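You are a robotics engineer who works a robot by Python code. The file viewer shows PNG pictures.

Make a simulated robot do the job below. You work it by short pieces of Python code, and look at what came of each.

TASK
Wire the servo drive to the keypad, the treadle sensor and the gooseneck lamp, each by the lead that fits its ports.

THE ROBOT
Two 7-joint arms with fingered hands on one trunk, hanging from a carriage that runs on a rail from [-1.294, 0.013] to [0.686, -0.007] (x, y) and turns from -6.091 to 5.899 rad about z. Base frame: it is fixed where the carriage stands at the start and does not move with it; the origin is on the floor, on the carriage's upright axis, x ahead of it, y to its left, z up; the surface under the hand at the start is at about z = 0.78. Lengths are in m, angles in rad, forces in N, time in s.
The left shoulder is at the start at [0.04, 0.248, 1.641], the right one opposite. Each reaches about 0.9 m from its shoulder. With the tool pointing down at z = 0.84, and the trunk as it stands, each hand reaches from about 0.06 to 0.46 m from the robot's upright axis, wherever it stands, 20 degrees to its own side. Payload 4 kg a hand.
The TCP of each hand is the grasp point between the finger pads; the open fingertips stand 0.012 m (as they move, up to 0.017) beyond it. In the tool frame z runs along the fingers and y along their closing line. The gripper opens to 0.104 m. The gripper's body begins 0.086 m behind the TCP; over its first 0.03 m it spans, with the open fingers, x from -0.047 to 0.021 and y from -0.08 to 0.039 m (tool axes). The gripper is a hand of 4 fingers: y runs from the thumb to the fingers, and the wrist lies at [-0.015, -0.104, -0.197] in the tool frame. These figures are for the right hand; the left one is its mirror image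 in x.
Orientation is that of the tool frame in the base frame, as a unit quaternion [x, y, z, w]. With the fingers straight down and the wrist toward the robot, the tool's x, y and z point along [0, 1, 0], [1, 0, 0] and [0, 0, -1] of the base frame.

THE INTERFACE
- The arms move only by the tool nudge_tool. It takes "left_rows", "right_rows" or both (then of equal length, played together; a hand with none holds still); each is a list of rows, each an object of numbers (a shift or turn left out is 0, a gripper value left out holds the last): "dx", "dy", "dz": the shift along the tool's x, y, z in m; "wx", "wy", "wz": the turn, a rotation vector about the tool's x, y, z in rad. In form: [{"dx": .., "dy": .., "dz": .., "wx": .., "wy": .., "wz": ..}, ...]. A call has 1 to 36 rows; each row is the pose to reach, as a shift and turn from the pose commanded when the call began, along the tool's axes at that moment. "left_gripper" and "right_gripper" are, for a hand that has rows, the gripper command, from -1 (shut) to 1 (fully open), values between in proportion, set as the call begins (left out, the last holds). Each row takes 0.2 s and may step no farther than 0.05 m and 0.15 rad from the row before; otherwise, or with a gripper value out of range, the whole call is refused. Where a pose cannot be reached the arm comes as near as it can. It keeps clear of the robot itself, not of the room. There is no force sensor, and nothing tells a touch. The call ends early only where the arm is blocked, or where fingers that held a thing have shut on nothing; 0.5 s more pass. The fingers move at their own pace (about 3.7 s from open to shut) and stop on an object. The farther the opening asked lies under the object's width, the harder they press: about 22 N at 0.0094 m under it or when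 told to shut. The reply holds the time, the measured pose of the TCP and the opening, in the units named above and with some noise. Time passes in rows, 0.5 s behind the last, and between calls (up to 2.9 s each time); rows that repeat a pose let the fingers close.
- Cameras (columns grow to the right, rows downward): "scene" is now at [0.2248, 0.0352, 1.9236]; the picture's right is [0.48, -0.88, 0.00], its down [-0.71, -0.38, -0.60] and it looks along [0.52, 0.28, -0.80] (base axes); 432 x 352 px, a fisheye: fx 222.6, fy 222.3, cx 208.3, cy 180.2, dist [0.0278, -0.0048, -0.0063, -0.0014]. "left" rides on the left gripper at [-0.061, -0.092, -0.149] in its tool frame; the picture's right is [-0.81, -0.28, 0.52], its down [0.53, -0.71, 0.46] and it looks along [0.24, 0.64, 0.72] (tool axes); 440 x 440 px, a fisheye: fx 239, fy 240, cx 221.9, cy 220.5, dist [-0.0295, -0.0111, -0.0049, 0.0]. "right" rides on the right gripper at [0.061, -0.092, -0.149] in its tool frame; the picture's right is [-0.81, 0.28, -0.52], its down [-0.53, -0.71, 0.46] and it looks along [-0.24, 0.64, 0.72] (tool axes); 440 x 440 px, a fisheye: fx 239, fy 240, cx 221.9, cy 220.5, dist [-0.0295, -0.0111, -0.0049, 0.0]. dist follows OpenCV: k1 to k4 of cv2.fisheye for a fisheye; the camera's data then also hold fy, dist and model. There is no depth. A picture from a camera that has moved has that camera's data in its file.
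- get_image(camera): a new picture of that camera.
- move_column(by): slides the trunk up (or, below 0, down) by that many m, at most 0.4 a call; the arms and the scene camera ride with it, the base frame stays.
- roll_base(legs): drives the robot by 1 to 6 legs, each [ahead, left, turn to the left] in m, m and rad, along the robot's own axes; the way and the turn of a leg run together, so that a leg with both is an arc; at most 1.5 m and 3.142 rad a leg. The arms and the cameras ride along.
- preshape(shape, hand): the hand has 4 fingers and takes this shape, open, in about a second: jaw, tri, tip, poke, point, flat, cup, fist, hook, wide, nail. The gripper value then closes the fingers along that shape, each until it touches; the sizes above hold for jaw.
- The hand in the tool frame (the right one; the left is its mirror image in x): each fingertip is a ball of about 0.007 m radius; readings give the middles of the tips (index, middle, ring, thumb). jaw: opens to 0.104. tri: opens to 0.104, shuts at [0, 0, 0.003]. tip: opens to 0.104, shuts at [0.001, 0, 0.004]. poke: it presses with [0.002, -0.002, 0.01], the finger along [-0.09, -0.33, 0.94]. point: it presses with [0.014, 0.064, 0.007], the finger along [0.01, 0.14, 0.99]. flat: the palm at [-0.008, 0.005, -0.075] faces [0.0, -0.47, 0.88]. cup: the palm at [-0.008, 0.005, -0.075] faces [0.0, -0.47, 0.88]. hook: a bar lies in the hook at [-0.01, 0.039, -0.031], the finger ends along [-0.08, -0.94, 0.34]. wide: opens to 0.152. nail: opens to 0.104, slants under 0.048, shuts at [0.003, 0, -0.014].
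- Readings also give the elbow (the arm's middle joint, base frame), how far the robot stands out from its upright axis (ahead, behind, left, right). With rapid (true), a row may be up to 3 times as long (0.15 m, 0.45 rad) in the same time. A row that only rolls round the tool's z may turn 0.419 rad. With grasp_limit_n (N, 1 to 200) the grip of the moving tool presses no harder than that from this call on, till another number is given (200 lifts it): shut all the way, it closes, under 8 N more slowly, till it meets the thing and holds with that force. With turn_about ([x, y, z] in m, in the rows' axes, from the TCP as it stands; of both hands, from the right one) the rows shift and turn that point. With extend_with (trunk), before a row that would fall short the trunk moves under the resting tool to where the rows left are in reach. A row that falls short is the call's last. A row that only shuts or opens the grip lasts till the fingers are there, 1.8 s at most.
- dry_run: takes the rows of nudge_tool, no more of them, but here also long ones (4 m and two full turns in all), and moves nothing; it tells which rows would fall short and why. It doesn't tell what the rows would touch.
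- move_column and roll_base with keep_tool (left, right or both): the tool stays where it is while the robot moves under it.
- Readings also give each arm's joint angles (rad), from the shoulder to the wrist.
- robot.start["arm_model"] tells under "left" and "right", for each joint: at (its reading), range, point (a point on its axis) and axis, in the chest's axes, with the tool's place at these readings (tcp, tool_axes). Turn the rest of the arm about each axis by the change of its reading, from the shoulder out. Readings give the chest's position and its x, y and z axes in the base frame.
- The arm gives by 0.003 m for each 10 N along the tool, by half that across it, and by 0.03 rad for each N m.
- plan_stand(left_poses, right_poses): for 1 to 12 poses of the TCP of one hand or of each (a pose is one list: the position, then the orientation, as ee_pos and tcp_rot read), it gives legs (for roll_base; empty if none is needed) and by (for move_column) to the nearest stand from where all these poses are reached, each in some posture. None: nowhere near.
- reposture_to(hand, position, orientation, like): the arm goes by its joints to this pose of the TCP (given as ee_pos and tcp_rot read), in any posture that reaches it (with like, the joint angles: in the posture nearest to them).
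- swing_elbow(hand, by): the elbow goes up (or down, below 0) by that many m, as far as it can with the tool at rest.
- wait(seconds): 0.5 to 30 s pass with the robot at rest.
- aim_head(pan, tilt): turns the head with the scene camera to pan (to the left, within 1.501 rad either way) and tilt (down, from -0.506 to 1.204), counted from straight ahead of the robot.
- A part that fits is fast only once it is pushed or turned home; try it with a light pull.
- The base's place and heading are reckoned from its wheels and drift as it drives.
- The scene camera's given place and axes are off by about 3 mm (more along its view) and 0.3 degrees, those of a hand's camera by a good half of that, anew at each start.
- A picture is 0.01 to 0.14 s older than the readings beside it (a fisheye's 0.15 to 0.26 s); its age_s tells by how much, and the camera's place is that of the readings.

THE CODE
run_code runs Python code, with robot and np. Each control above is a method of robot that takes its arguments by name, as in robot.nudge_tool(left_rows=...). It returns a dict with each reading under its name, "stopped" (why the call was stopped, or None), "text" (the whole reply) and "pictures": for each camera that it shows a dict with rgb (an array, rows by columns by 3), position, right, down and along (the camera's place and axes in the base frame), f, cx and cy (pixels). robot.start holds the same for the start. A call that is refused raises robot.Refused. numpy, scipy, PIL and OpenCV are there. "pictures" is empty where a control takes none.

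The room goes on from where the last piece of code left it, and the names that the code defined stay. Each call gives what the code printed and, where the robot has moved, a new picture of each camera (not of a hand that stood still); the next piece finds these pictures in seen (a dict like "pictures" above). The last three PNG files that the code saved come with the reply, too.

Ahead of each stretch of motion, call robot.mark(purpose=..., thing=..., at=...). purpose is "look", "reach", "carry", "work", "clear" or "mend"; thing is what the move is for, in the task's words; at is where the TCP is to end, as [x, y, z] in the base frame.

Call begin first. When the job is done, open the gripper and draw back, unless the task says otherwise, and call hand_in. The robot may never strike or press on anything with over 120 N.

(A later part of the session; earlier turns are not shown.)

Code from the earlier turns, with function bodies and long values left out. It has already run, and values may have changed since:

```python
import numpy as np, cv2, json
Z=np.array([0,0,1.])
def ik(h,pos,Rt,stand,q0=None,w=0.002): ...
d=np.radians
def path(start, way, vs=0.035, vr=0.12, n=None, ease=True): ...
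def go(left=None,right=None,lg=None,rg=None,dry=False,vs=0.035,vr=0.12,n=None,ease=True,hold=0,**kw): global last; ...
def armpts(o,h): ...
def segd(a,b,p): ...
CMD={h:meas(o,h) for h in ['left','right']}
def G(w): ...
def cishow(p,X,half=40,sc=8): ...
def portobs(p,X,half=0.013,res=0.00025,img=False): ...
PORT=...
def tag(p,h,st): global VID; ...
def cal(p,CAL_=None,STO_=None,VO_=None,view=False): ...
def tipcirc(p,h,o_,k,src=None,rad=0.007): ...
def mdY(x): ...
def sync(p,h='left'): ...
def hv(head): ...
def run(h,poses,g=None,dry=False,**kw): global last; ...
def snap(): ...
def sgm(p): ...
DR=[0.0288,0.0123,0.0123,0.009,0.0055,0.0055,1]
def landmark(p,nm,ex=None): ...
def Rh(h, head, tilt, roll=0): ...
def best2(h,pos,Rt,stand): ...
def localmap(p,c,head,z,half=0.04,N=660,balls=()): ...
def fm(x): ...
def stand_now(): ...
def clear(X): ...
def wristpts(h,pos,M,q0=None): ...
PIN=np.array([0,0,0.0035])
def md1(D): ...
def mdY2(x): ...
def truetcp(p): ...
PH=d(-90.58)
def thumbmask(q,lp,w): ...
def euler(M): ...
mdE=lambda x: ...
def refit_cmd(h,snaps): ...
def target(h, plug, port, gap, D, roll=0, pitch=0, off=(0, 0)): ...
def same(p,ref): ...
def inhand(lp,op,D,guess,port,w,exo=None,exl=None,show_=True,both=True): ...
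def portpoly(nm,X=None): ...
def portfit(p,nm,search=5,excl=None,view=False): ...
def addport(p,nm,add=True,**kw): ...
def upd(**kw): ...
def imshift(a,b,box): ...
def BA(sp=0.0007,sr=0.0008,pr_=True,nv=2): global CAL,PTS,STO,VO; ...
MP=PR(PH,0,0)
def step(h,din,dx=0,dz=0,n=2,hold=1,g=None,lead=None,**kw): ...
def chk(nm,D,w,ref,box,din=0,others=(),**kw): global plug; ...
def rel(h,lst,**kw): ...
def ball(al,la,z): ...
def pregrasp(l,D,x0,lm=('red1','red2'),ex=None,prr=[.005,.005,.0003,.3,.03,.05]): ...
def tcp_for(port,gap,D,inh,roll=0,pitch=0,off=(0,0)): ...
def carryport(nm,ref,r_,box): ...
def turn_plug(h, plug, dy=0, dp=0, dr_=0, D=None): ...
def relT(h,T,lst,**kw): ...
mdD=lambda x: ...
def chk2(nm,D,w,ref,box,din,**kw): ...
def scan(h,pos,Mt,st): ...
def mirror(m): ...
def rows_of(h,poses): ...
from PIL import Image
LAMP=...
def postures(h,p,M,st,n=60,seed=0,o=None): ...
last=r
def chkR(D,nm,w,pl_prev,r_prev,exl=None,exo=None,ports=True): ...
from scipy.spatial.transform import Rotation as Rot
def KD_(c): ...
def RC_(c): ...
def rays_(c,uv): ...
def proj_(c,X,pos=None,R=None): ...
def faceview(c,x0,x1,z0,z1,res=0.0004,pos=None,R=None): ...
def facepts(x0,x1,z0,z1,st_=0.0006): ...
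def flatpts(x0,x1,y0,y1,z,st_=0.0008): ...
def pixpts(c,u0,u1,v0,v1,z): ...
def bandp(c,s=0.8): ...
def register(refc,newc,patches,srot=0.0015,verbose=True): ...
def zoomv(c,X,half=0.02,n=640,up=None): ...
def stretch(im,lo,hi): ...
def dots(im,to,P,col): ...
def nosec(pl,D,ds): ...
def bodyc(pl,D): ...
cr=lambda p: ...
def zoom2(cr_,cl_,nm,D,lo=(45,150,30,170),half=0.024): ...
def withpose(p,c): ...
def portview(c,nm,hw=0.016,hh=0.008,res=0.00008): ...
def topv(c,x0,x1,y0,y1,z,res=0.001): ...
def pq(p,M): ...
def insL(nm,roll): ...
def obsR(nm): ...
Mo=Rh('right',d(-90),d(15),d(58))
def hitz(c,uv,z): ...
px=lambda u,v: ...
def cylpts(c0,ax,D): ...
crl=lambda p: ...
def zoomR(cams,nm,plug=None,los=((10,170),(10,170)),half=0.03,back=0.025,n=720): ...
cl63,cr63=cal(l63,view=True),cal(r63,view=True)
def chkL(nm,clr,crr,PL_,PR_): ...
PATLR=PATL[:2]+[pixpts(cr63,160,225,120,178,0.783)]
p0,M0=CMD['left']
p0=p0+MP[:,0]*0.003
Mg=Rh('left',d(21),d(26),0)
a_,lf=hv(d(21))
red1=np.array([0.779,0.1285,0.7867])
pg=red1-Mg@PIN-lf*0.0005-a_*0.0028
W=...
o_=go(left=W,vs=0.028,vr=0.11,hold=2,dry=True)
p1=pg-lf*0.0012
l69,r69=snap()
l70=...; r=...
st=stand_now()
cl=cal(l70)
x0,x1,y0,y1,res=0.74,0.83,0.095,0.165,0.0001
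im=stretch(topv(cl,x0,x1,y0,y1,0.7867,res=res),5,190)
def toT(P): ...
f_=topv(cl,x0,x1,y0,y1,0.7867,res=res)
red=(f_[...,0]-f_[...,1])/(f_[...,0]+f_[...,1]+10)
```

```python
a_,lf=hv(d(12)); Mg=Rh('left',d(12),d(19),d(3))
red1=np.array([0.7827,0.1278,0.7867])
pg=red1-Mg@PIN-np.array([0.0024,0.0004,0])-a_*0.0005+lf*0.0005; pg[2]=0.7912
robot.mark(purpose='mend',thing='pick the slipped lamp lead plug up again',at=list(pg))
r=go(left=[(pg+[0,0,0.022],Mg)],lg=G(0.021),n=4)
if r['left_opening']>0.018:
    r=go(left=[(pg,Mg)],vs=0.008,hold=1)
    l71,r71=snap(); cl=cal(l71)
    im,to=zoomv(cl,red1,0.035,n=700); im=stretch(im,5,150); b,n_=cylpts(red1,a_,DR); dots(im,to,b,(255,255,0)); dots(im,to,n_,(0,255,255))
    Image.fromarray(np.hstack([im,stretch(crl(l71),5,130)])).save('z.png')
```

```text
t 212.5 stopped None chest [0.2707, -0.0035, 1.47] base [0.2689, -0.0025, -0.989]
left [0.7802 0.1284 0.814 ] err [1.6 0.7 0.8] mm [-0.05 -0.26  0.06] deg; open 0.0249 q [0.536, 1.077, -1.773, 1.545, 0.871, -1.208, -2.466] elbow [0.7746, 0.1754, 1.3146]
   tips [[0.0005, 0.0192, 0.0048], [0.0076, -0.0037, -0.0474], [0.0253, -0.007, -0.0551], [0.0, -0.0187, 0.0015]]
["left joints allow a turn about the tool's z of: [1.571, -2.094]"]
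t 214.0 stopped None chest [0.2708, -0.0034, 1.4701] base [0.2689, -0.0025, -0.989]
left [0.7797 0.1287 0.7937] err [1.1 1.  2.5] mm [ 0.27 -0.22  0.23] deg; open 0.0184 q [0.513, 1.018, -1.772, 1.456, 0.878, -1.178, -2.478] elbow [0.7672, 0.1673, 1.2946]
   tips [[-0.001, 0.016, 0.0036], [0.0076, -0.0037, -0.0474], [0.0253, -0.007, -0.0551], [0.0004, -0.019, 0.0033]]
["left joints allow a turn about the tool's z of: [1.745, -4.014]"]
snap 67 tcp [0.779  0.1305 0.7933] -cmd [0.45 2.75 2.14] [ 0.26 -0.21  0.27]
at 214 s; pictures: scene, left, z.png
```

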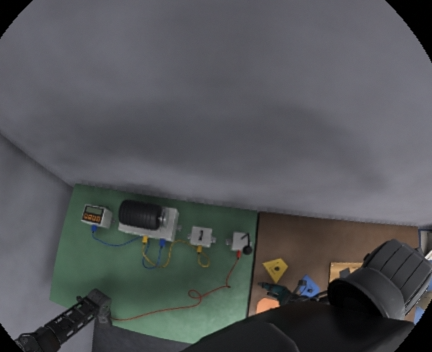

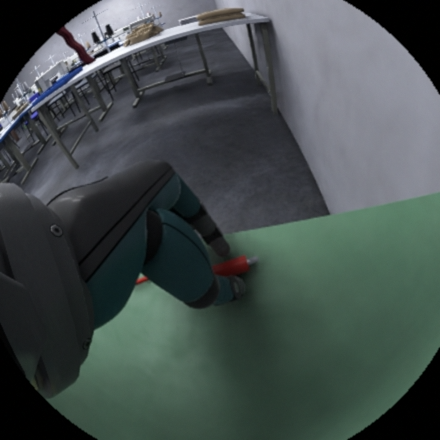

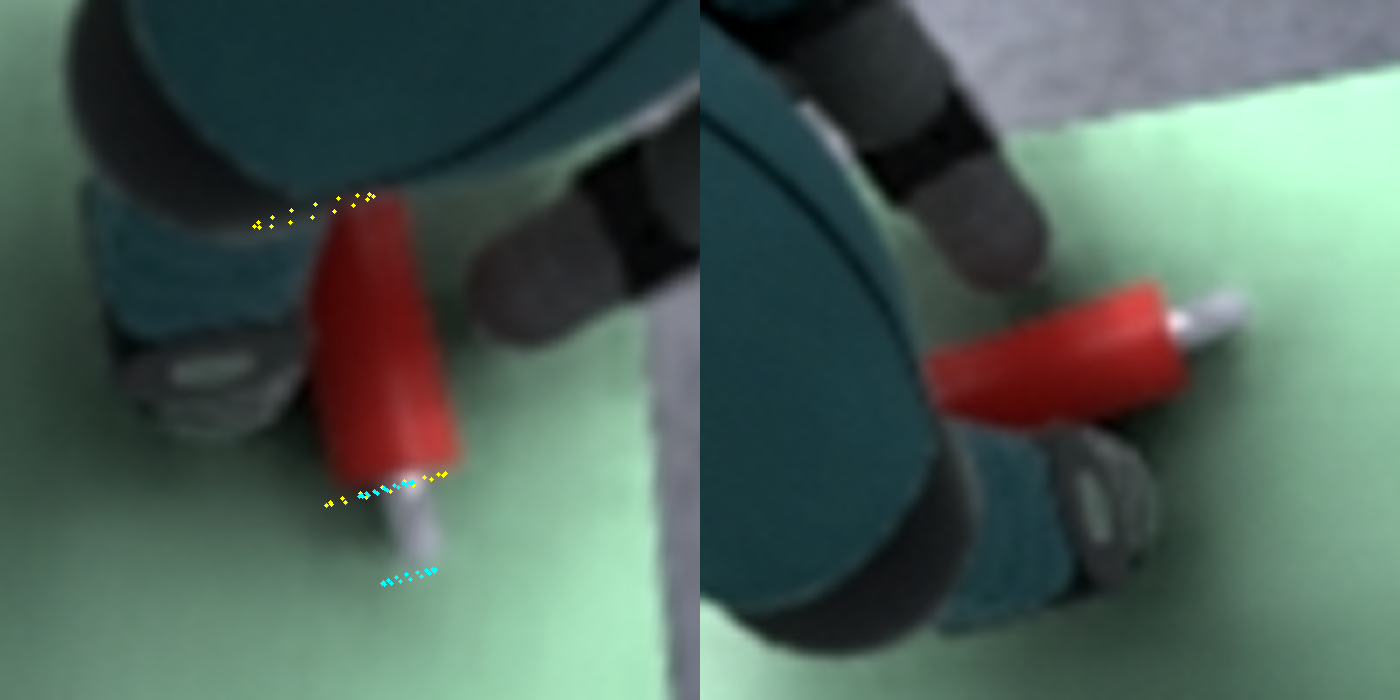

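```python
p1=CMD['left'][0]+[0,0,-0.0028]
r=run('left',[(p1+[0,0,0.002],Mg),(p1+[0,0,0.001],Mg),(p1,Mg),(p1,Mg),(p1,Mg)],g=-1)
l72,r72=snap()
Image.fromarray(np.hstack([stretch(crl(l69),5,130),stretch(crl(l72),5,130)])).save('y.png')
print(r['chest axes'])
```

```text
t 215.8 stopped None chest [0.2709, -0.0032, 1.47] base [0.2689, -0.0025, -0.989]
left [0.7797 0.1296 0.7929] err [1.1 1.9 4.5] mm [ 0.28 -0.35  0.25] deg; open 0.0047 q [0.511, 1.012, -1.772, 1.449, 0.88, -1.178, -2.478] elbow [0.7648, 0.1691, 1.2962]
   tips [[-0.0012, 0.0102, 0.0035], [0.0084, -0.0038, -0.0571], [0.0246, -0.0063, -0.0635], [-0.0001, -0.0095, 0.0038]]
snap 68 tcp [0.7806 0.1307 0.7922] -cmd [1.99 2.96 3.77] [ 0.36 -0.44  0.21]
[[0.5496, -0.8354, -0.0002], [0.8354, 0.5496, 0.0005], [-0.0003, -0.0005, 1.0]]
at 216 s; pictures: scene, left, y.png
```

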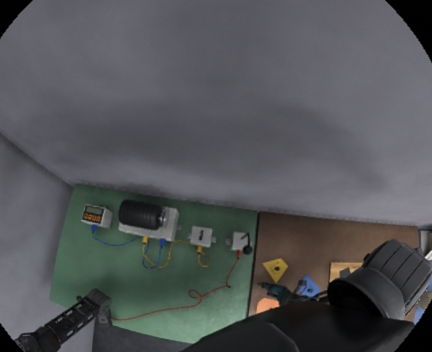

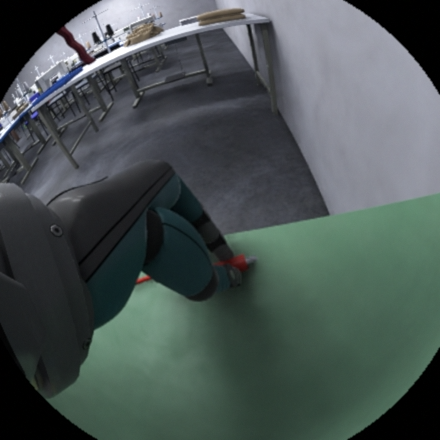

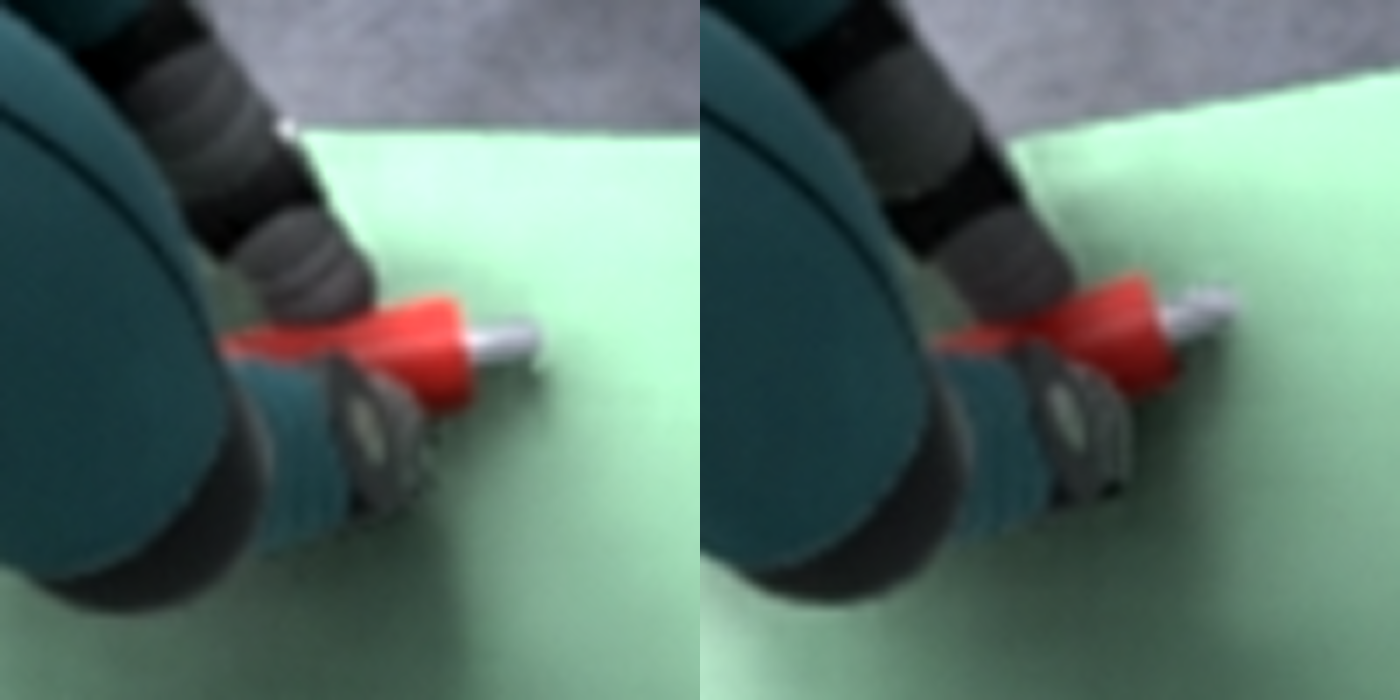

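```python
p1=CMD['left'][0].copy()
r=run('left',[(p1+[0,0,0.004],Mg),(p1+[0,-0.0005,0.008],Mg),(p1+[0,-0.002,0.013],Mg),(p1+[-0.001,-0.006,0.018],Mg)])
l73,r73=snap()
Image.fromarray(np.hstack([stretch(crl(l73),5,130),stretch(crl(l73)-crl(l72),-50,50)])).save('y.png')
```

```text
t 217.0 stopped None chest [0.2707, -0.0035, 1.4699] base [0.2689, -0.0025, -0.989]
left [0.7783 0.1205 0.8058] err [ 0.7 -1.2 -0.6] mm [ 0.05 -0.49  0.32] deg; open 0.0034 q [0.531, 1.044, -1.765, 1.51, 0.874, -1.21, -2.468] elbow [0.77, 0.1721, 1.305]
   tips [[-0.0003, 0.01, 0.0053], [0.0078, -0.0026, -0.059], [0.0257, -0.0036, -0.0664], [-0.0007, -0.0119, 0.0031]]
snap 69 tcp [0.7777 0.1211 0.8063] -cmd [ 0.15 -0.63 -0.15] [-0.13 -0.29  0.16]
at 217 s; pictures: scene, left, y.png
```

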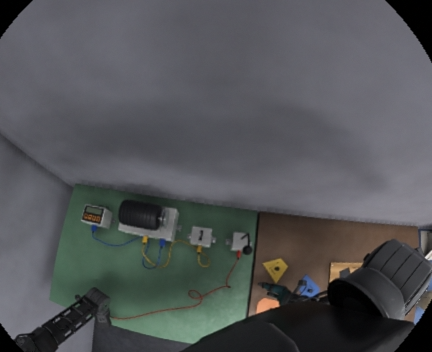

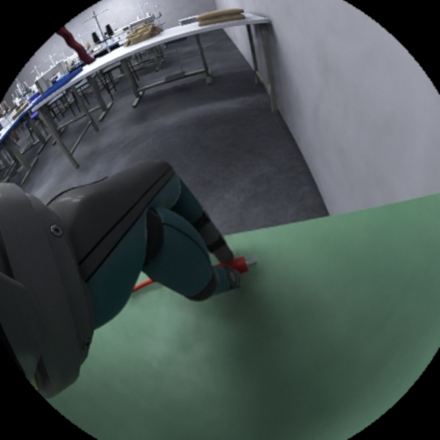

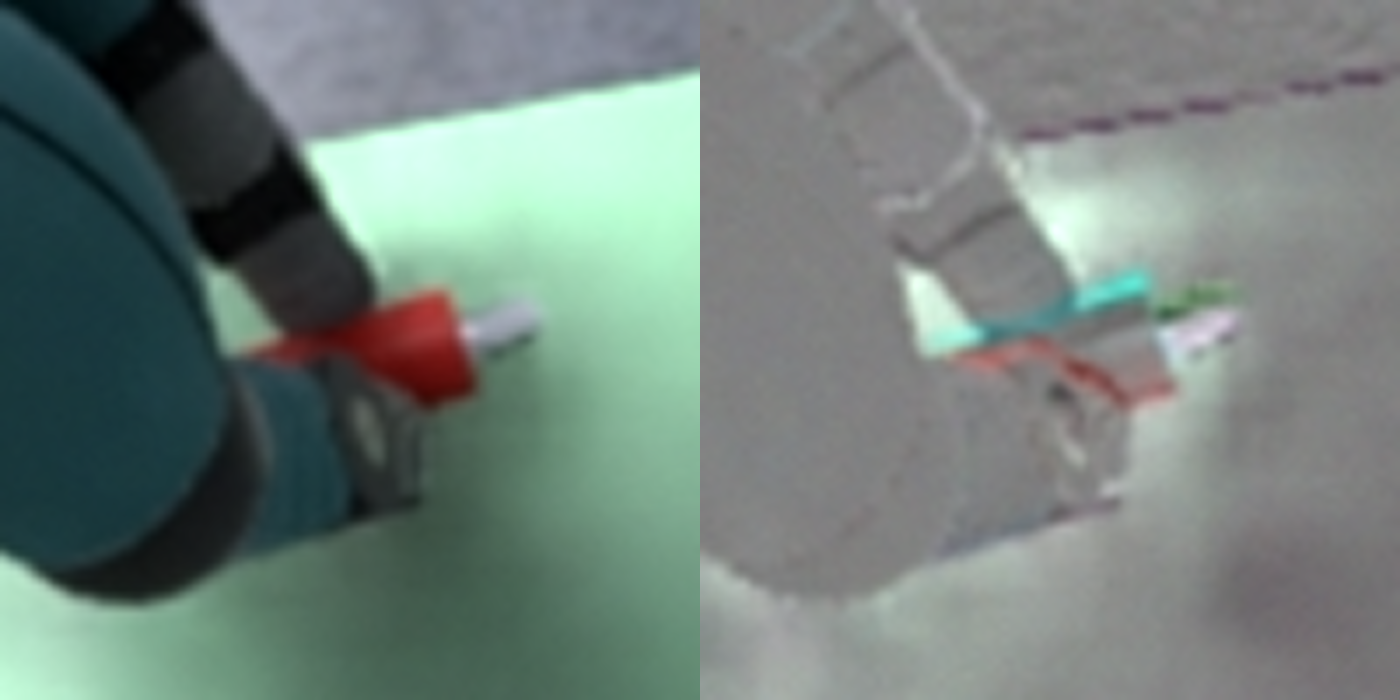

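```python
robot.mark(purpose='carry',thing='lamp lead plug to the servo drive',at=[0.715,-0.245,0.827])
Ml=Rh('left',PH,d(19),d(60))
INHr=(np.array([0.0025,-0.0012,0.0075]),Rh('left',0,d(19),0).T)
nose_t=INHr[0]+INHr[1][:,0]*0.0234
pe=PORT['drL']-MP[:,0]*0.018+[-0.0015,0,0.003]-Ml@nose_t
print(pe)
Wl=[(np.array([0.765,0.06,0.825]),Rh('left',d(-10),d(19),d(8))),(np.array([0.735,-0.04,0.845]),Rh('left',d(-55),d(19),d(32))),(np.array([0.718,-0.14,0.848]),Rh('left',d(-86),d(19),d(56))),(pe,Ml)]
Wr=[(np.array([0.17,-0.12,0.895]),Mo),(np.array([0.40,-0.10,0.905]),Mo),(np.array([0.595,-0.115,0.88]),Mo)]
o_=go(left=Wl,right=Wr,vs=0.025,vr=0.10,hold=2,dry=True)
if 'every row is in reach' in o_:
    r=go(left=Wl,right=Wr,vs=0.025,vr=0.10,hold=2)
    l74,r74=snap()
    Pp=armpts(last,'right'); print(min(min(segd(Pp[3],Pp[4],L_),segd(Pp[4],Pp[5],L_)) for L_ in LAMP))
    addport(r74,'drL',add=False,search=2); addport(l74,'drL',add=False,search=3)
    zoomR((cal(l74),cal(r74)),'drL',None,half=0.04,back=0.032)
```

```text
[ 0.716  -0.2193  0.8304]
27 rows: left hand would fall short: row 20, 21, 22 (row 20: joint 3, 7 at its end (1 is at the shoulder); short by 0.006 m and 0.035 rad; another posture of the arm reaches the last pose; with extend_with the robot looks for a place from which the rows are in reach)
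left fingertips at the last pose, as now bent (base frame): [[0.72, -0.222, 0.82], [0.764, -0.192, 0.859], [0.764, -0.174, 0.861], [0.711, -0.22, 0.839]]
right fingertips at the last pose, as now bent (base frame): [[0.588, -0.115, 0.862], [0.56, -0.095, 0.906], [0.558, -0.076, 0.91], [0.607, -0.115, 0.894]]
at 217 s; pictures: scene
```

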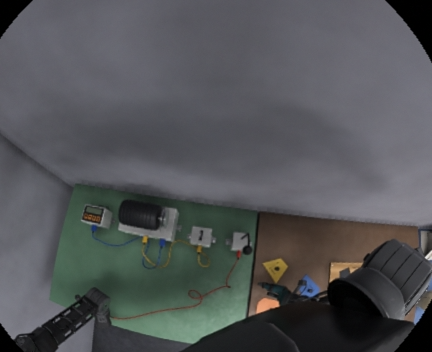

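```python
def wl(roll,r1,r2,r3):
    Ml=Rh('left',PH,d(19),d(roll)); pe=PORT['drL']-MP[:,0]*0.018+[-0.0015,0,0.003]-Ml@nose_t
    return [(np.array([0.765,0.06,0.828]),Rh('left',d(-8),d(19),d(r1))),(np.array([0.735,-0.04,0.85]),Rh('left',d(-48),d(19),d(r2))),(np.array([0.718,-0.14,0.85]),Rh('left',d(-80),d(19),d(r3))),(pe,Ml)]
st=stand_now()
for cfg in ((60,14,42,58),(68,14,45,64),(75,15,48,70)):
    W=wl(*cfg); W2=W+[(W[-1][0]+MP[:,0]*0.042,W[-1][1])]
    print(cfg); o_=go(left=W2,right=Wr,vs=0.03,vr=0.11,dry=True)
    q=np.array(last['left_joint angles'])
    for p,M in path(CMD['left'],W2,vs=0.03,vr=0.11): q,e,Pp=ik('left',p,M,st,q0=q)
    print(q.round(2),round(e,5),Pp[3].round(3))
```

```text
(60, 14, 42, 58)
25 rows: every row is in reach
left fingertips at the last pose, as now bent (base frame): [[0.719, -0.264, 0.82], [0.763, -0.234, 0.859], [0.763, -0.216, 0.861], [0.71, -0.262, 0.839]]
right fingertips at the last pose, as now bent (base frame): [[0.588, -0.115, 0.862], [0.56, -0.095, 0.906], [0.558, -0.076, 0.91], [0.607, -0.115, 0.894]]
[ 1.14  0.5  -2.51  0.95 -0.04  0.48 -2.53] 0.0 [ 0.758 -0.033  1.324]
(68, 14, 45, 64)
25 rows: every row is in reach
left fingertips at the last pose, as now bent (base frame): [[0.718, -0.264, 0.819], [0.767, -0.234, 0.852], [0.768, -0.216, 0.854], [0.712, -0.262, 0.839]]
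right fingertips at the last pose, as now bent (base frame): [[0.588, -0.115, 0.862], [0.56, -0.095, 0.906], [0.558, -0.076, 0.91], [0.607, -0.115, 0.894]]
[ 1.04  0.44 -2.51  0.72  0.12  0.74 -2.61] 1e-05 [ 0.738 -0.037  1.296]
(75, 15, 48, 70)
26 rows: every row is in reach
left fingertips at the last pose, as now bent (base frame): [[0.717, -0.264, 0.818], [0.77, -0.235, 0.845], [0.77, -0.216, 0.847], [0.713, -0.262, 0.839]]
right fingertips at the last pose, as now bent (base frame): [[0.588, -0.115, 0.862], [0.56, -0.095, 0.906], [0.558, -0.076, 0.91], [0.607, -0.115, 0.894]]
[ 0.85  0.31 -2.49  0.29  0.21  1.06 -2.6 ] 0.0001 [ 0.689 -0.036  1.244]
at 217 s; pictures: scene
```

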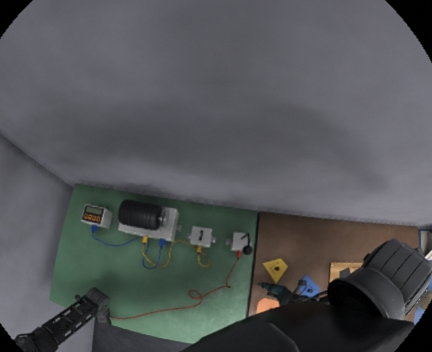

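```python
Wl=wl(60,14,42,58)
o_=go(left=Wl,right=Wr,vs=0.025,vr=0.10,hold=2,dry=True)
if 'every row is in reach' in o_:
    r=go(left=Wl,right=Wr,vs=0.025,vr=0.10,hold=2)
    l74,r74=snap()
    Pp=armpts(last,'right'); print(min(min(segd(Pp[3],Pp[4],L_),segd(Pp[4],Pp[5],L_)) for L_ in LAMP))
    addport(r74,'drL',add=False,search=2); addport(l74,'drL',add=False,search=3)
    zoomR((cal(l74),cal(r74)),'drL',None,half=0.04,back=0.032)
```

```text
26 rows: every row is in reach
left fingertips at the last pose, as now bent (base frame): [[0.72, -0.222, 0.82], [0.764, -0.192, 0.859], [0.764, -0.174, 0.861], [0.711, -0.22, 0.839]]
right fingertips at the last pose, as now bent (base frame): [[0.588, -0.115, 0.862], [0.56, -0.095, 0.906], [0.558, -0.076, 0.91], [0.607, -0.115, 0.894]]
t 222.8 stopped None chest [0.2706, -0.0034, 1.4699] base [0.2689, -0.0025, -0.989]
left [ 0.7187 -0.2185  0.8317] err [2.7 0.8 1.3] mm [ 0.01 -0.03  0.22] deg; open 0.0046 q [1.103, 0.658, -2.388, 1.08, -0.244, 0.433, -2.48] elbow [0.779, 0.0097, 1.3276]
   tips [[-0.0016, 0.01, 0.0041], [0.0078, -0.0026, -0.059], [0.0253, -0.0048, -0.0649], [-0.0007, -0.0119, 0.0031]]
right [ 0.5934 -0.1136  0.8799] err [-1.6  1.4 -0.1] mm [0.09 0.01 0.1 ] deg; open 0.0223 q [0.168, -0.136, -1.424, 1.232, -0.206, -1.176, -2.436] elbow [0.176, -0.1788, 1.1582]
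   tips [[-0.0006, 0.0187, 0.0035], [-0.0082, -0.0042, -0.047], [-0.0244, -0.007, -0.0563], [0.0003, -0.0182, 0.003]]
["left joints allow a turn about the tool's z of: [0.349, -0.873]", "right joints allow a turn about the tool's z of: [1.92, 0.0]"]
snap 70 tcp [ 0.7197 -0.2189  0.8311] -cmd [3.72 0.36 0.68] [-0.04 -0.14  0.32]
0.12294046555361604
drL right [ 80.57 268.66] shift [-0.57 -0.21] contrast,res [100.1   5.3]
drL left [276.81 251.08] shift [ 1.39 -0.48] contrast,res [111.5   3.2]
px per mm x,z,in [[-0.8, 7.7], [-1.3, -4.7], [-9.0, -0.0]]
px per mm x,z,in [[2.3, 6.3], [-2.5, 6.0], [-8.1, -0.0]]
at 223 s; pictures: scene, right, left, z.png
```

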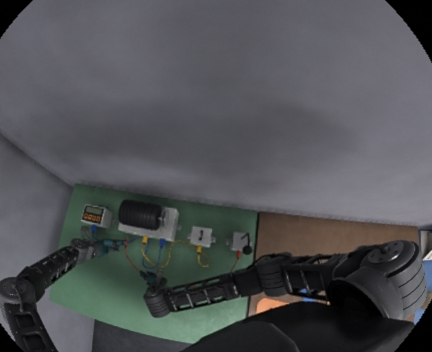

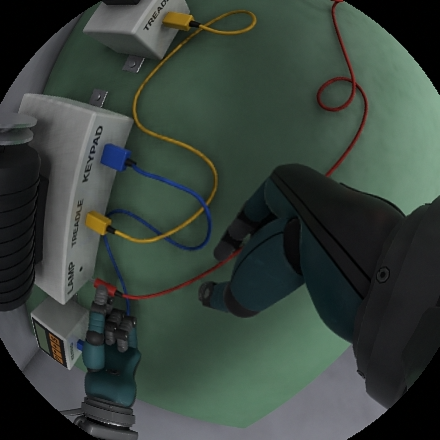

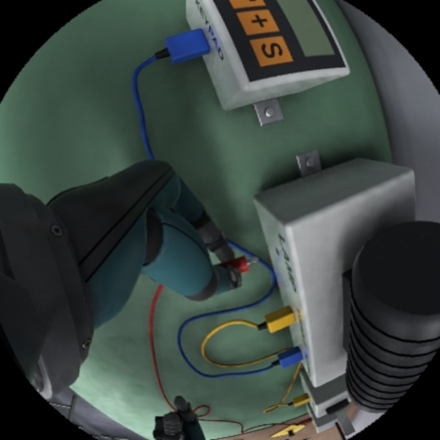

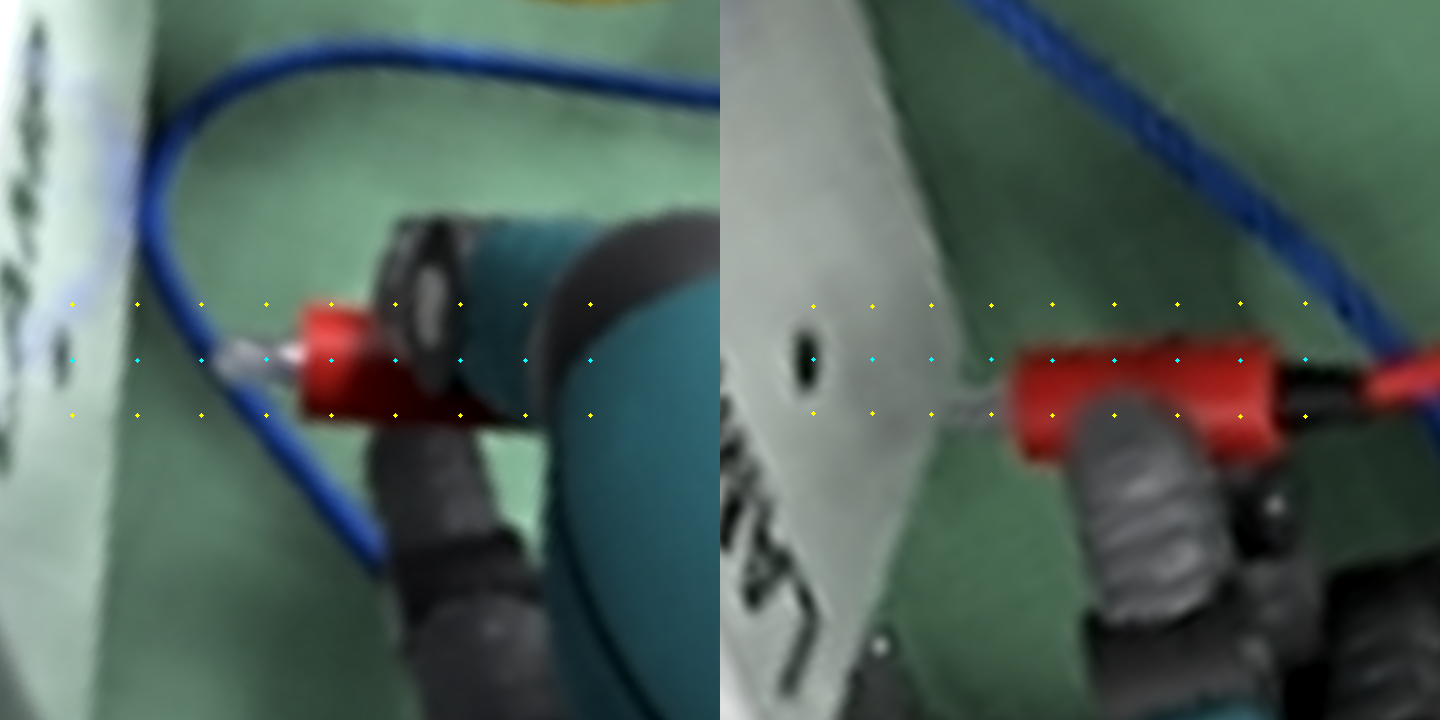

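```python
addport(r74,'drL',search=2); addport(l74,'drL',search=3); upd(pr_=False)
p0,M0=CMD['left']; n0=p0+M0@nose_t
Rc=Rot.from_rotvec(Z*d(1.3)).as_matrix()@Rot.from_rotvec(MP[:,1]*d(3.5)).as_matrix()
print(MP.T@Rc@MP[:,0])
Tn=(n0-Rc@M0@nose_t,Rc@M0)
rowsL=[(5,-1.5,-2.6),(10.5,-2.7,-4.5),(13.5,-2.9,-4.8),(14.5,-2.9,-4.8),(14.5,-2.9,-4.8),(14.5,-2.9,-4.8)]
o_=run('left',[(Tn[0]+MP@np.array(x)*1e-3,Tn[1]) for x in rowsL+[(28,-4,-3),(42,-5,-1)]],dry=True)
if 'every row is in reach' in o_:
    r=relT('left',Tn,rowsL)
    l75,r75=snap()
    addport(r75,'drL',search=2); addport(l75,'drL',add=False,search=2); upd(pr_=False); print(PORT['drL'])
    cl74=cal(l74,view=True); cr75=cal(r75,view=True)
    xl=PORT['drL'][0]
    PATD=[facepts(xl-0.028,xl+0.028,0.839,0.858),pixpts(cl74,250,285,185,215,0.867),pixpts(cl74,295,323,148,175,0.783),pixpts(cl74,253,286,100,127,0.783),pixpts(cl74,235,292,10,68,0.870),pixpts(cl74,268,296,305,334,0.828)]
    cl75=register(cl74,cal(l75),PATD)
    zoomR((cl75,cr75),'drL',None,half=0.026,back=0.02)
```

```text
drL right [ 80.57 268.66] shift [-0.57 -0.21] contrast,res [100.1   5.3]
drL left [276.81 251.08] shift [ 1.39 -0.48] contrast,res [111.5   3.2]
rms px 0.061 max 0.25 last views [[-0.34, 0.12, 0.06, -0.0, -0.01, 0.0], [0.1, -0.08, 0.09, 0.0, 0.0, 0.0]]
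[ 0.9979  0.0226 -0.061 ]
8 every row is in reach
Traceback (most recent call last):
  File "code152", line 9, in <module>
    if 'every row is in reach' in o_:
       ^^^^^^^^^^^^^^^^^^^^^^^^^^^^^
TypeError: argument of type 'bool' is not iterable
at 223 s; pictures: scene
```

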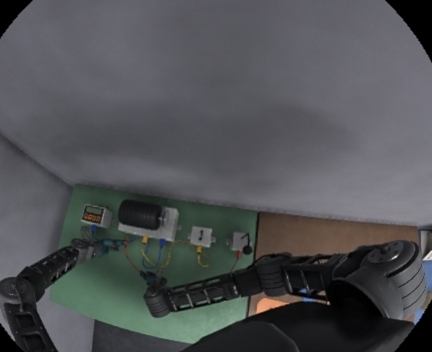

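```python
assert np.allclose(CMD['left'][0],p0)
r=relT('left',Tn,rowsL)
l75,r75=snap()
addport(r75,'drL',search=2); addport(l75,'drL',add=False,search=2); upd(pr_=False); print(PORT['drL'])
cl74=cal(l74,view=True); cr75=cal(r75,view=True)
xl=PORT['drL'][0]
PATD=[facepts(xl-0.028,xl+0.028,0.839,0.858),pixpts(cl74,250,285,185,215,0.867),pixpts(cl74,295,323,148,175,0.783),pixpts(cl74,253,286,100,127,0.783),pixpts(cl74,235,292,10,68,0.870),pixpts(cl74,268,296,305,334,0.828)]
cl75=register(cl74,cal(l75),PATD)
zoomR((cl75,cr75),'drL',None,half=0.026,back=0.02)
```

```text
t 224.2 stopped None chest [0.2691, -0.0033, 1.4726] base [0.2689, -0.0025, -0.989]
left [ 0.7155 -0.234   0.8271] err [ 3.1 -0.2  0. ] mm [-0.2  -0.43  0.3 ] deg; open 0.0046 q [1.094, 0.611, -2.365, 1.033, -0.386, 0.463, -2.285] elbow [0.7682, -0.0041, 1.3265]
   tips [[-0.0016, 0.01, 0.0041], [0.0078, -0.0026, -0.059], [0.0253, -0.0048, -0.0649], [-0.0007, -0.0119, 0.0031]]
   chest [[0.5496, -0.8354, 0.0001], [0.8354, 0.5496, 0.0], [0.0, 0.0001, 1.0]]
snap 71 tcp [ 0.7168 -0.2309  0.8262] -cmd [ 4.38  2.9  -0.85] [-0.14 -0.36  0.26]
drL right [ 81.   269.06] shift [0.2 0.3] contrast,res [74.2  5.5]
numpy/_core/_methods.py:222: RuntimeWarning: Degrees of freedom <= 0 for slice
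  ret = _var(a, axis=axis, dtype=dtype, out=out, ddof=ddof,
numpy/_core/_methods.py:180: RuntimeWarning: invalid value encountered in divide
  arrmean = um.true_divide(arrmean, div, out=arrmean,
numpy/_core/_methods.py:214: RuntimeWarning: invalid value encountered in scalar divide
  ret = ret.dtype.type(ret / rcount)
drL left [262.56 256.27] shift [-2. -2.] contrast,res [ 0. nan]
rms px 0.060 max 0.25 last views [[0.15, 0.02, 0.1, 0.0, 0.0, -0.0], [-0.14, -0.22, -0.04, 0.0, -0.0, 0.0]]
[ 0.7096 -0.2614  0.8245]
reg [ 1.03 -1.65 -0.47 -3.09  6.5   1.8 ] [0.63, 1.54, 0.27, 0.3, 0.22, 0.45]
px per mm x,z,in [[-0.5, 11.8], [-0.9, -7.3], [-13.9, -0.0]]
px per mm x,z,in [[3.6, 9.8], [-3.8, 9.4], [-12.5, -0.0]]
at 224 s; pictures: scene, left, z.png
```

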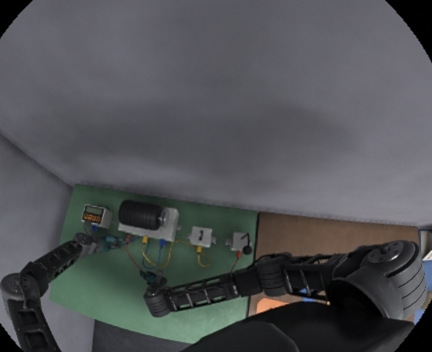

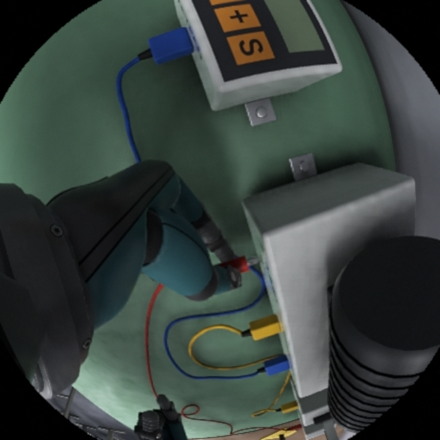

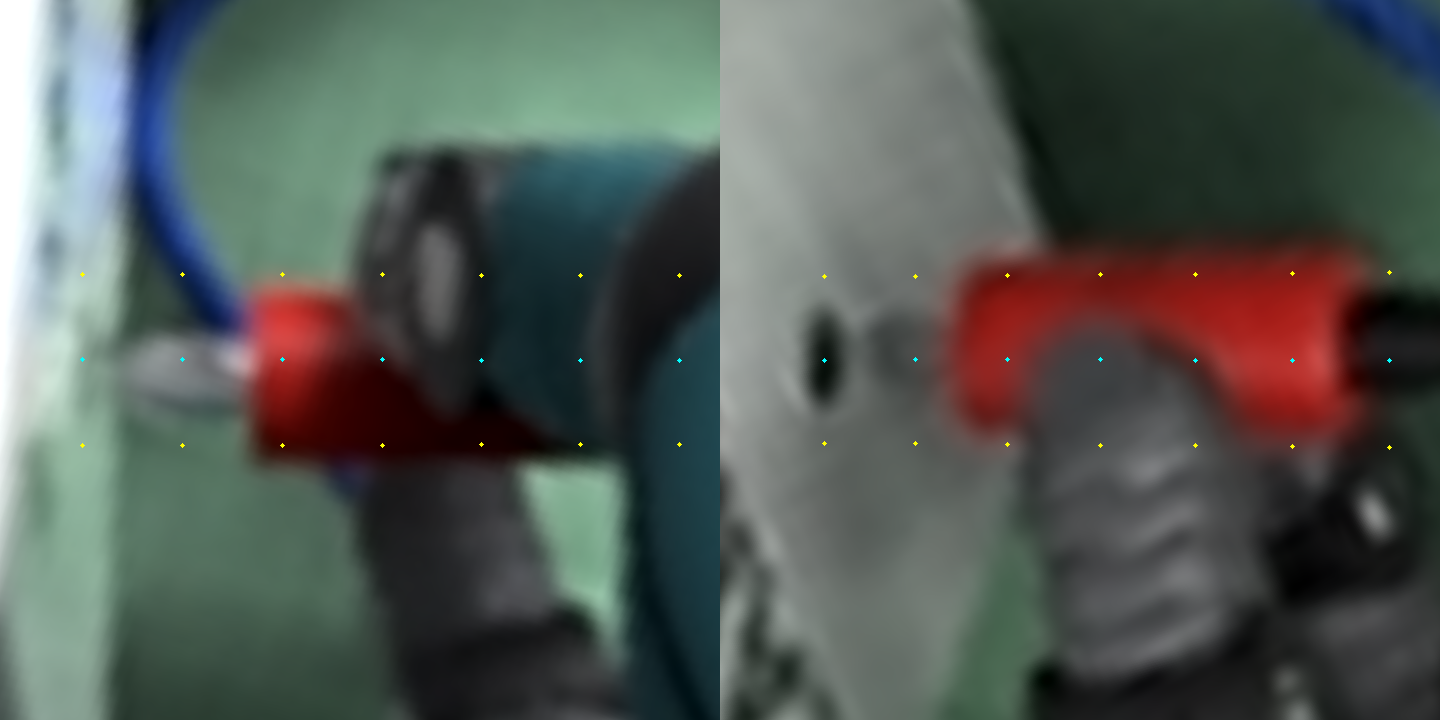

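```python
PATD=[PATD[0]]+PATD[2:]+[pixpts(cl74,276,303,345,370,0.828),pixpts(cl74,165,212,28,66,0.829)]
ca=register(cl74,cal(l75),PATD); cb=register(cl74,cal(l75),PATD[1:]); cc=register(cl74,cal(l75),[PATD[1],PATD[4],PATD[5]],srot=0.001)
for c in (cl75,ca,cb,cc): print(proj_(c,PORT['drL']).round(2))
cl75=ca
zoomR((cl75,cr75),'drL',None,half=0.016,back=0.008,los=((70,170),(30,140)))
```

```text
reg [ 0.51 -1.49 -0.2  -3.83  3.76  1.19] [0.64, 0.27, 0.3, 0.23, 0.45, 0.42, 1.06]
reg [ 0.43 -1.11 -0.1  -5.31  3.18 -0.47] [0.27, 0.3, 0.19, 0.43, 0.4, 1.05]
reg [-0.22 -2.06  0.58 -0.39 -0.37 -0.66] [0.27, 0.43, 0.4]
[[261.6  259.11]]
[[261.7  258.97]]
[[262.04 258.8 ]]
[[261.79 258.62]]
px per mm x,z,in [[-0.9, 19.2], [-1.4, -11.8], [-22.4, -0.0]]
px per mm x,z,in [[6.0, 16.1], [-6.3, 15.4], [-20.5, -0.0]]
at 224 s; pictures: z.png
```

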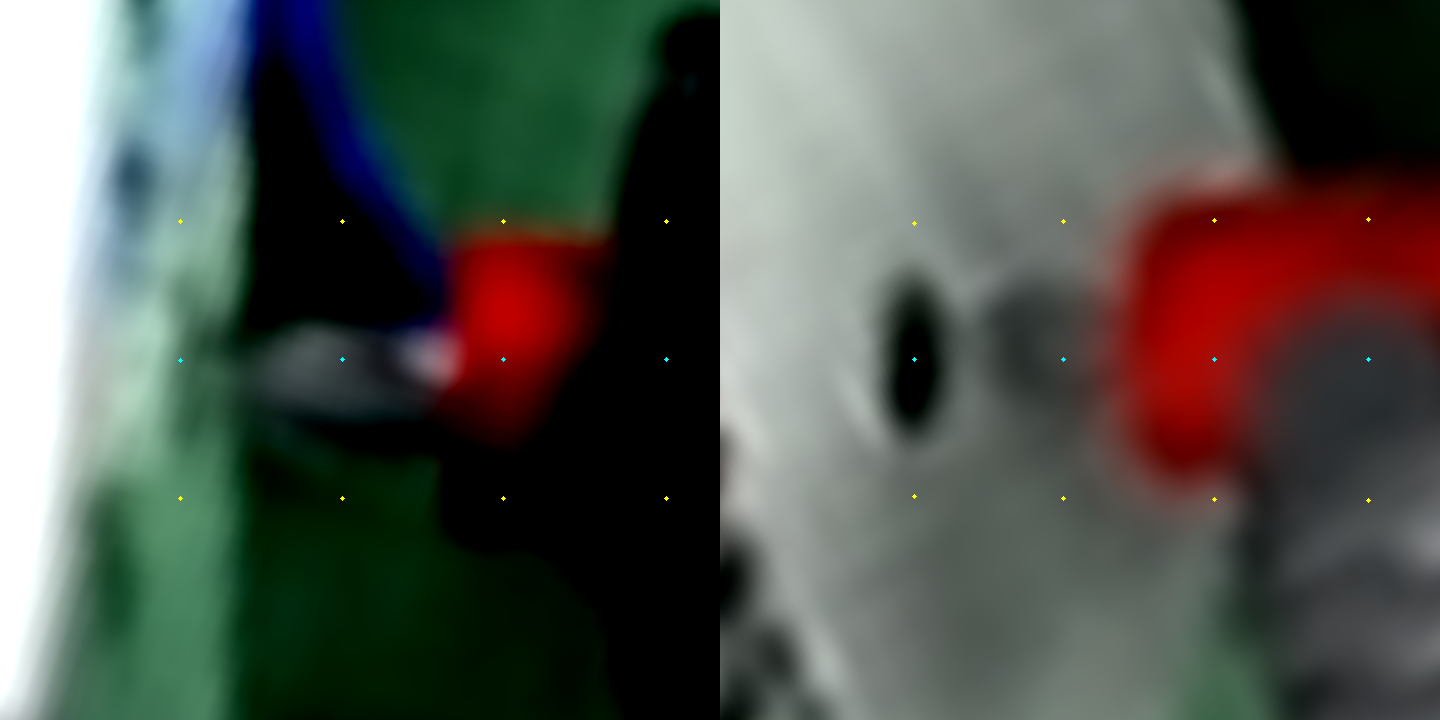

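```python
robot.mark(purpose='work',thing='press the lamp lead plug into the servo drive',at=[0.714,-0.247,0.829])
ncl=RC_(cl75).T@(PORT['drL']+MP@np.array([-0.0027,0.00035,-0.00172])-cl75['position'])
PATD2=[PATD[1],PATD[2],PATD[4],PATD[5],pixpts(cl75,225,272,20,62,0.870)]
PATDR=[facepts(xl-0.028,xl+0.028,0.842,0.858),facepts(0.527,0.59,0.840,0.857),facepts(0.60,0.665,0.840,0.857),facepts(0.405,0.435,0.840,0.857)]
r=rel('left',[(0.6,-0.35,1.5),(2.0,-0.35,1.6),(3.6,-0.4,1.6),(5.4,-0.7,1.7),(7,-1.0,1.9),(7,-1.0,1.9)])
l76,r76=chkL('drL',cl75,cr75,PATD2,PATDR)
```

```text
t 226.2 stopped None chest [0.2685, -0.0032, 1.4718] base [0.2689, -0.0025, -0.989]
left [ 0.7152 -0.2393  0.8277] err [ 3.8  1.5 -1.3] mm [-0.06 -0.41  0.22] deg; open 0.0048 q [1.056, 0.635, -2.251, 1.028, -0.569, 0.49, -2.171] elbow [0.766, 0.0037, 1.3184]
   tips [[-0.0016, 0.01, 0.0041], [0.0078, -0.0026, -0.059], [0.0253, -0.0048, -0.0649], [-0.0003, -0.0097, 0.0031]]
   chest [[0.5496, -0.8354, -0.0002], [0.8354, 0.5496, 0.0002], [0.0, -0.0003, 1.0]]
snap 72 tcp [ 0.715  -0.2389  0.8294] -cmd [3.63 1.9  0.41] [-0.19 -0.42  0.19]
reg [ 1.58  1.11 -1.43 -2.79  2.64  1.72] [0.21, 0.21, 0.21, 0.19, 0.07]
nose if rigid [ 2.59 -0.18  0.11]
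reg [-0.02  0.74 -0.13  0.05  0.25 -0.05] [0.24, 0.09, 0.11, 0.1]
px per mm x,z,in [[-0.3, 12.0], [-0.5, -7.2], [-14.0, -0.0]]
px per mm x,z,in [[3.7, 9.8], [-3.9, 9.3], [-12.4, -0.0]]
at 226 s; pictures: scene, left, z.png
```

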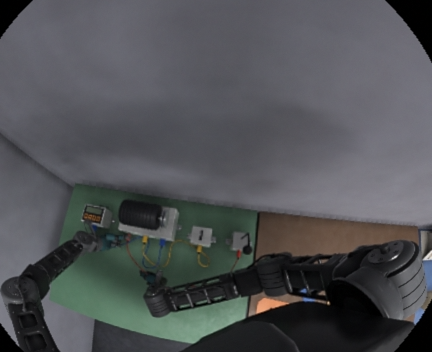

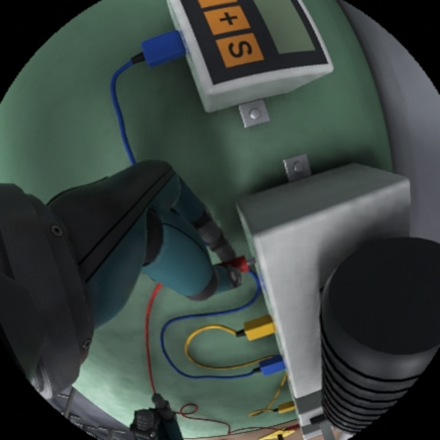

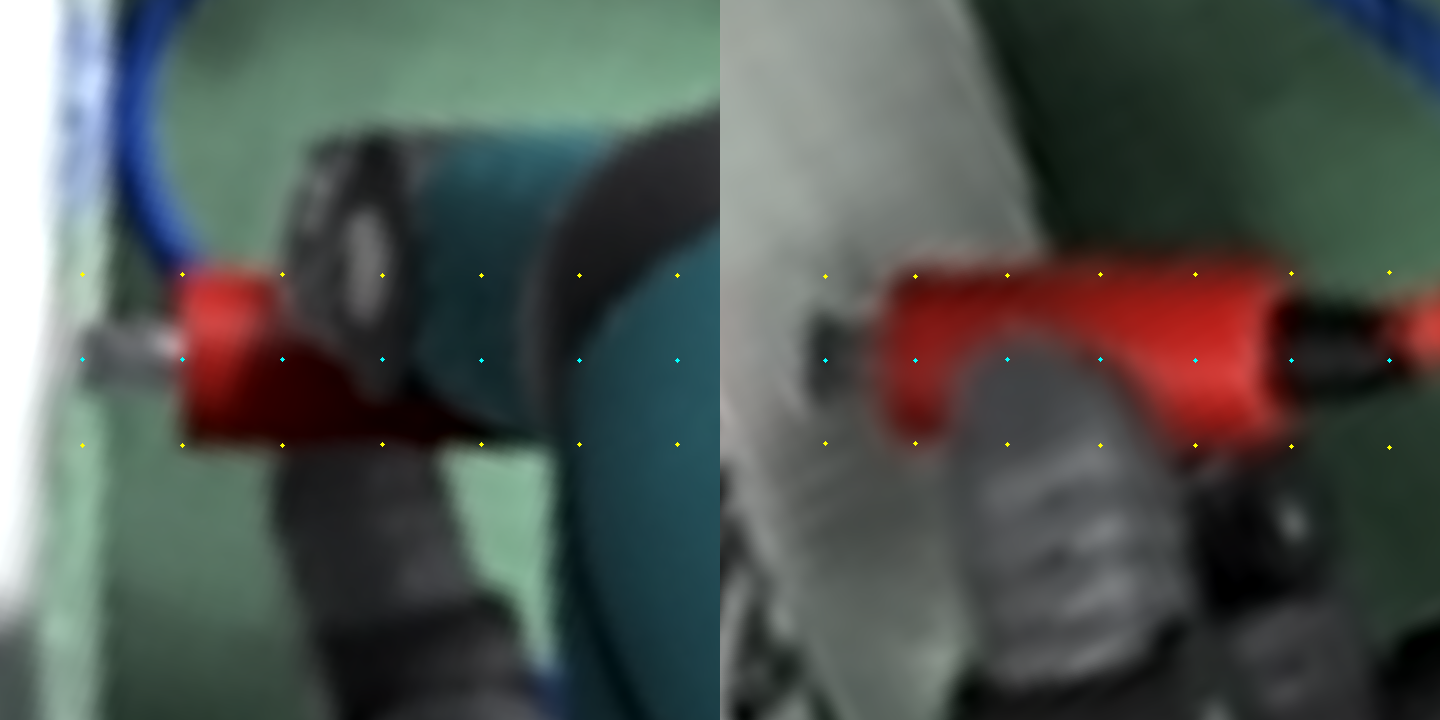

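```python
r=rel('left',[(2.5,0,0.8),(5,-0.2,1.3),(7.5,-0.3,1.8),(10,-0.4,2.2),(10,-0.4,2.2)])
l77,r77=chkL('drL',cl75,cr75,PATD2,PATDR)
```

```text
t 227.4 stopped None chest [0.2695, -0.0007, 1.4718] base [0.2689, -0.0025, -0.989]
left [ 0.7163 -0.2428  0.8304] err [ 5.5  8.  -0.8] mm [ 0.21 -0.48  0.17] deg; open 0.0041 q [1.045, 0.635, -2.213, 1.019, -0.635, 0.51, -2.122] elbow [0.7659, 0.0025, 1.3136]
   tips [[-0.0011, 0.0099, 0.0035], [0.0078, -0.0026, -0.059], [0.0253, -0.0048, -0.0649], [0.001, -0.0088, 0.0035]]
   chest [[0.5497, -0.8353, -0.0011], [0.8353, 0.5497, 0.001], [-0.0003, -0.0015, 1.0]]
snap 73 tcp [ 0.7155 -0.2424  0.8297] -cmd [ 4.63  8.36 -1.48] [ 0.27 -0.57  0.2 ]
reg [ 1.81  1.45  0.47 -6.28  2.34  3.93] [0.23, 0.26, 0.35, 0.3, 0.1]
nose if rigid [6.52 0.67 2.09]
reg [-0.46 -0.3  -0.35  0.06 -1.35 -0.46] [0.37, 0.14, 0.18, 0.08]
px per mm x,z,in [[-0.2, 12.0], [-0.3, -7.2], [-14.0, -0.0]]
px per mm x,z,in [[3.7, 9.8], [-3.9, 9.3], [-12.4, 0.0]]
at 227 s; pictures: scene, left, z.png
```

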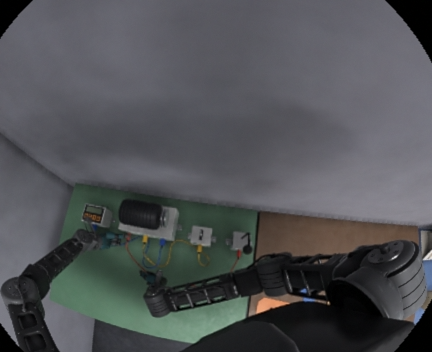

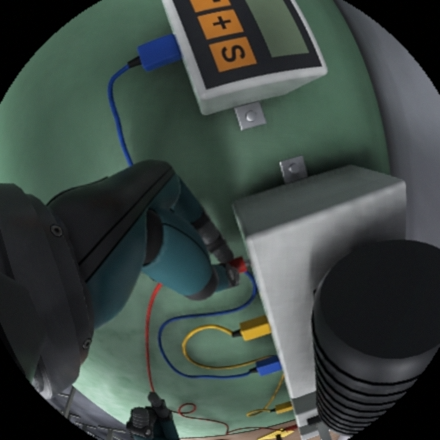

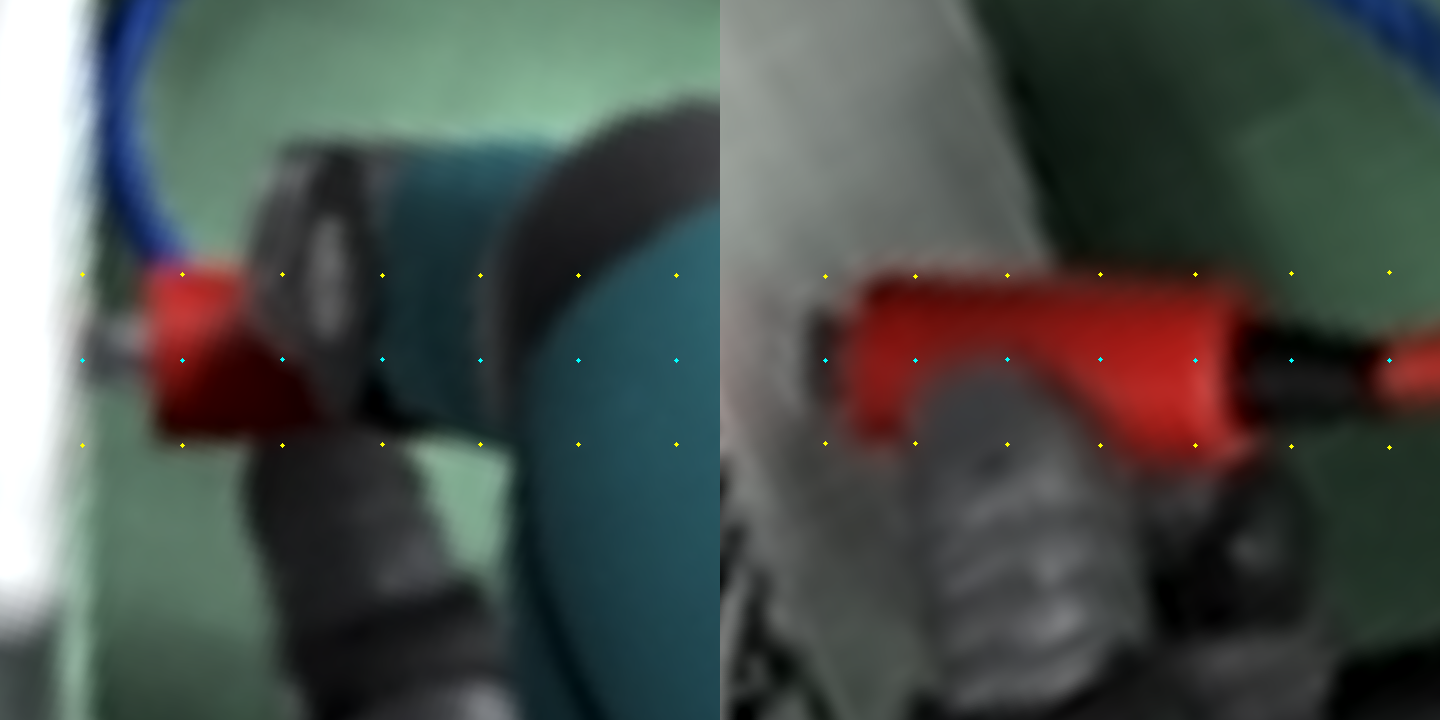

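```python
r=rel('left',[(1.0,-0.2,-1.4),(3.5,-0.4,-1.6),(6.5,-0.6,-1.5),(9.5,-0.7,-1.3),(9.5,-0.7,-1.3)])
l78,r78=chkL('drL',cl75,cr75,PATD2,PATDR)
```

```text
t 228.5 stopped None chest [0.2689, -0.0005, 1.4704] base [0.2689, -0.0025, -0.987]
left [ 0.7162 -0.2492  0.8286] err [ 6.1 11.1 -1.3] mm [ 0.41 -0.39  0.04] deg; open 0.0041 q [1.037, 0.613, -2.201, 0.984, -0.634, 0.529, -2.124] elbow [0.7658, -0.0013, 1.3133]
   tips [[-0.0014, 0.0087, 0.0037], [0.0078, -0.0026, -0.059], [0.0253, -0.0048, -0.0649], [0.0026, -0.0105, 0.0035]]
   chest [[0.5498, -0.8353, -0.0017], [0.8353, 0.5498, 0.0017], [-0.0005, -0.0023, 1.0]]
snap 74 tcp [ 0.7161 -0.2484  0.829 ] -cmd [ 6.05 11.91 -0.83] [ 0.47 -0.45  0.08]
reg [ 1.43  1.81 -0.94 -7.51  2.91  5.09] [0.25, 0.29, 0.39, 0.38, 0.12]
nose if rigid [12.4   0.82  0.02]
reg [-0.36  0.08  0.34  0.15 -0.83 -2.54] [0.59, 0.16, 0.19, 0.07]
px per mm x,z,in [[0.1, 12.0], [0.1, -7.3], [-14.1, -0.0]]
px per mm x,z,in [[3.7, 9.8], [-3.9, 9.3], [-12.4, -0.0]]
at 229 s; pictures: scene, left, z.png
```

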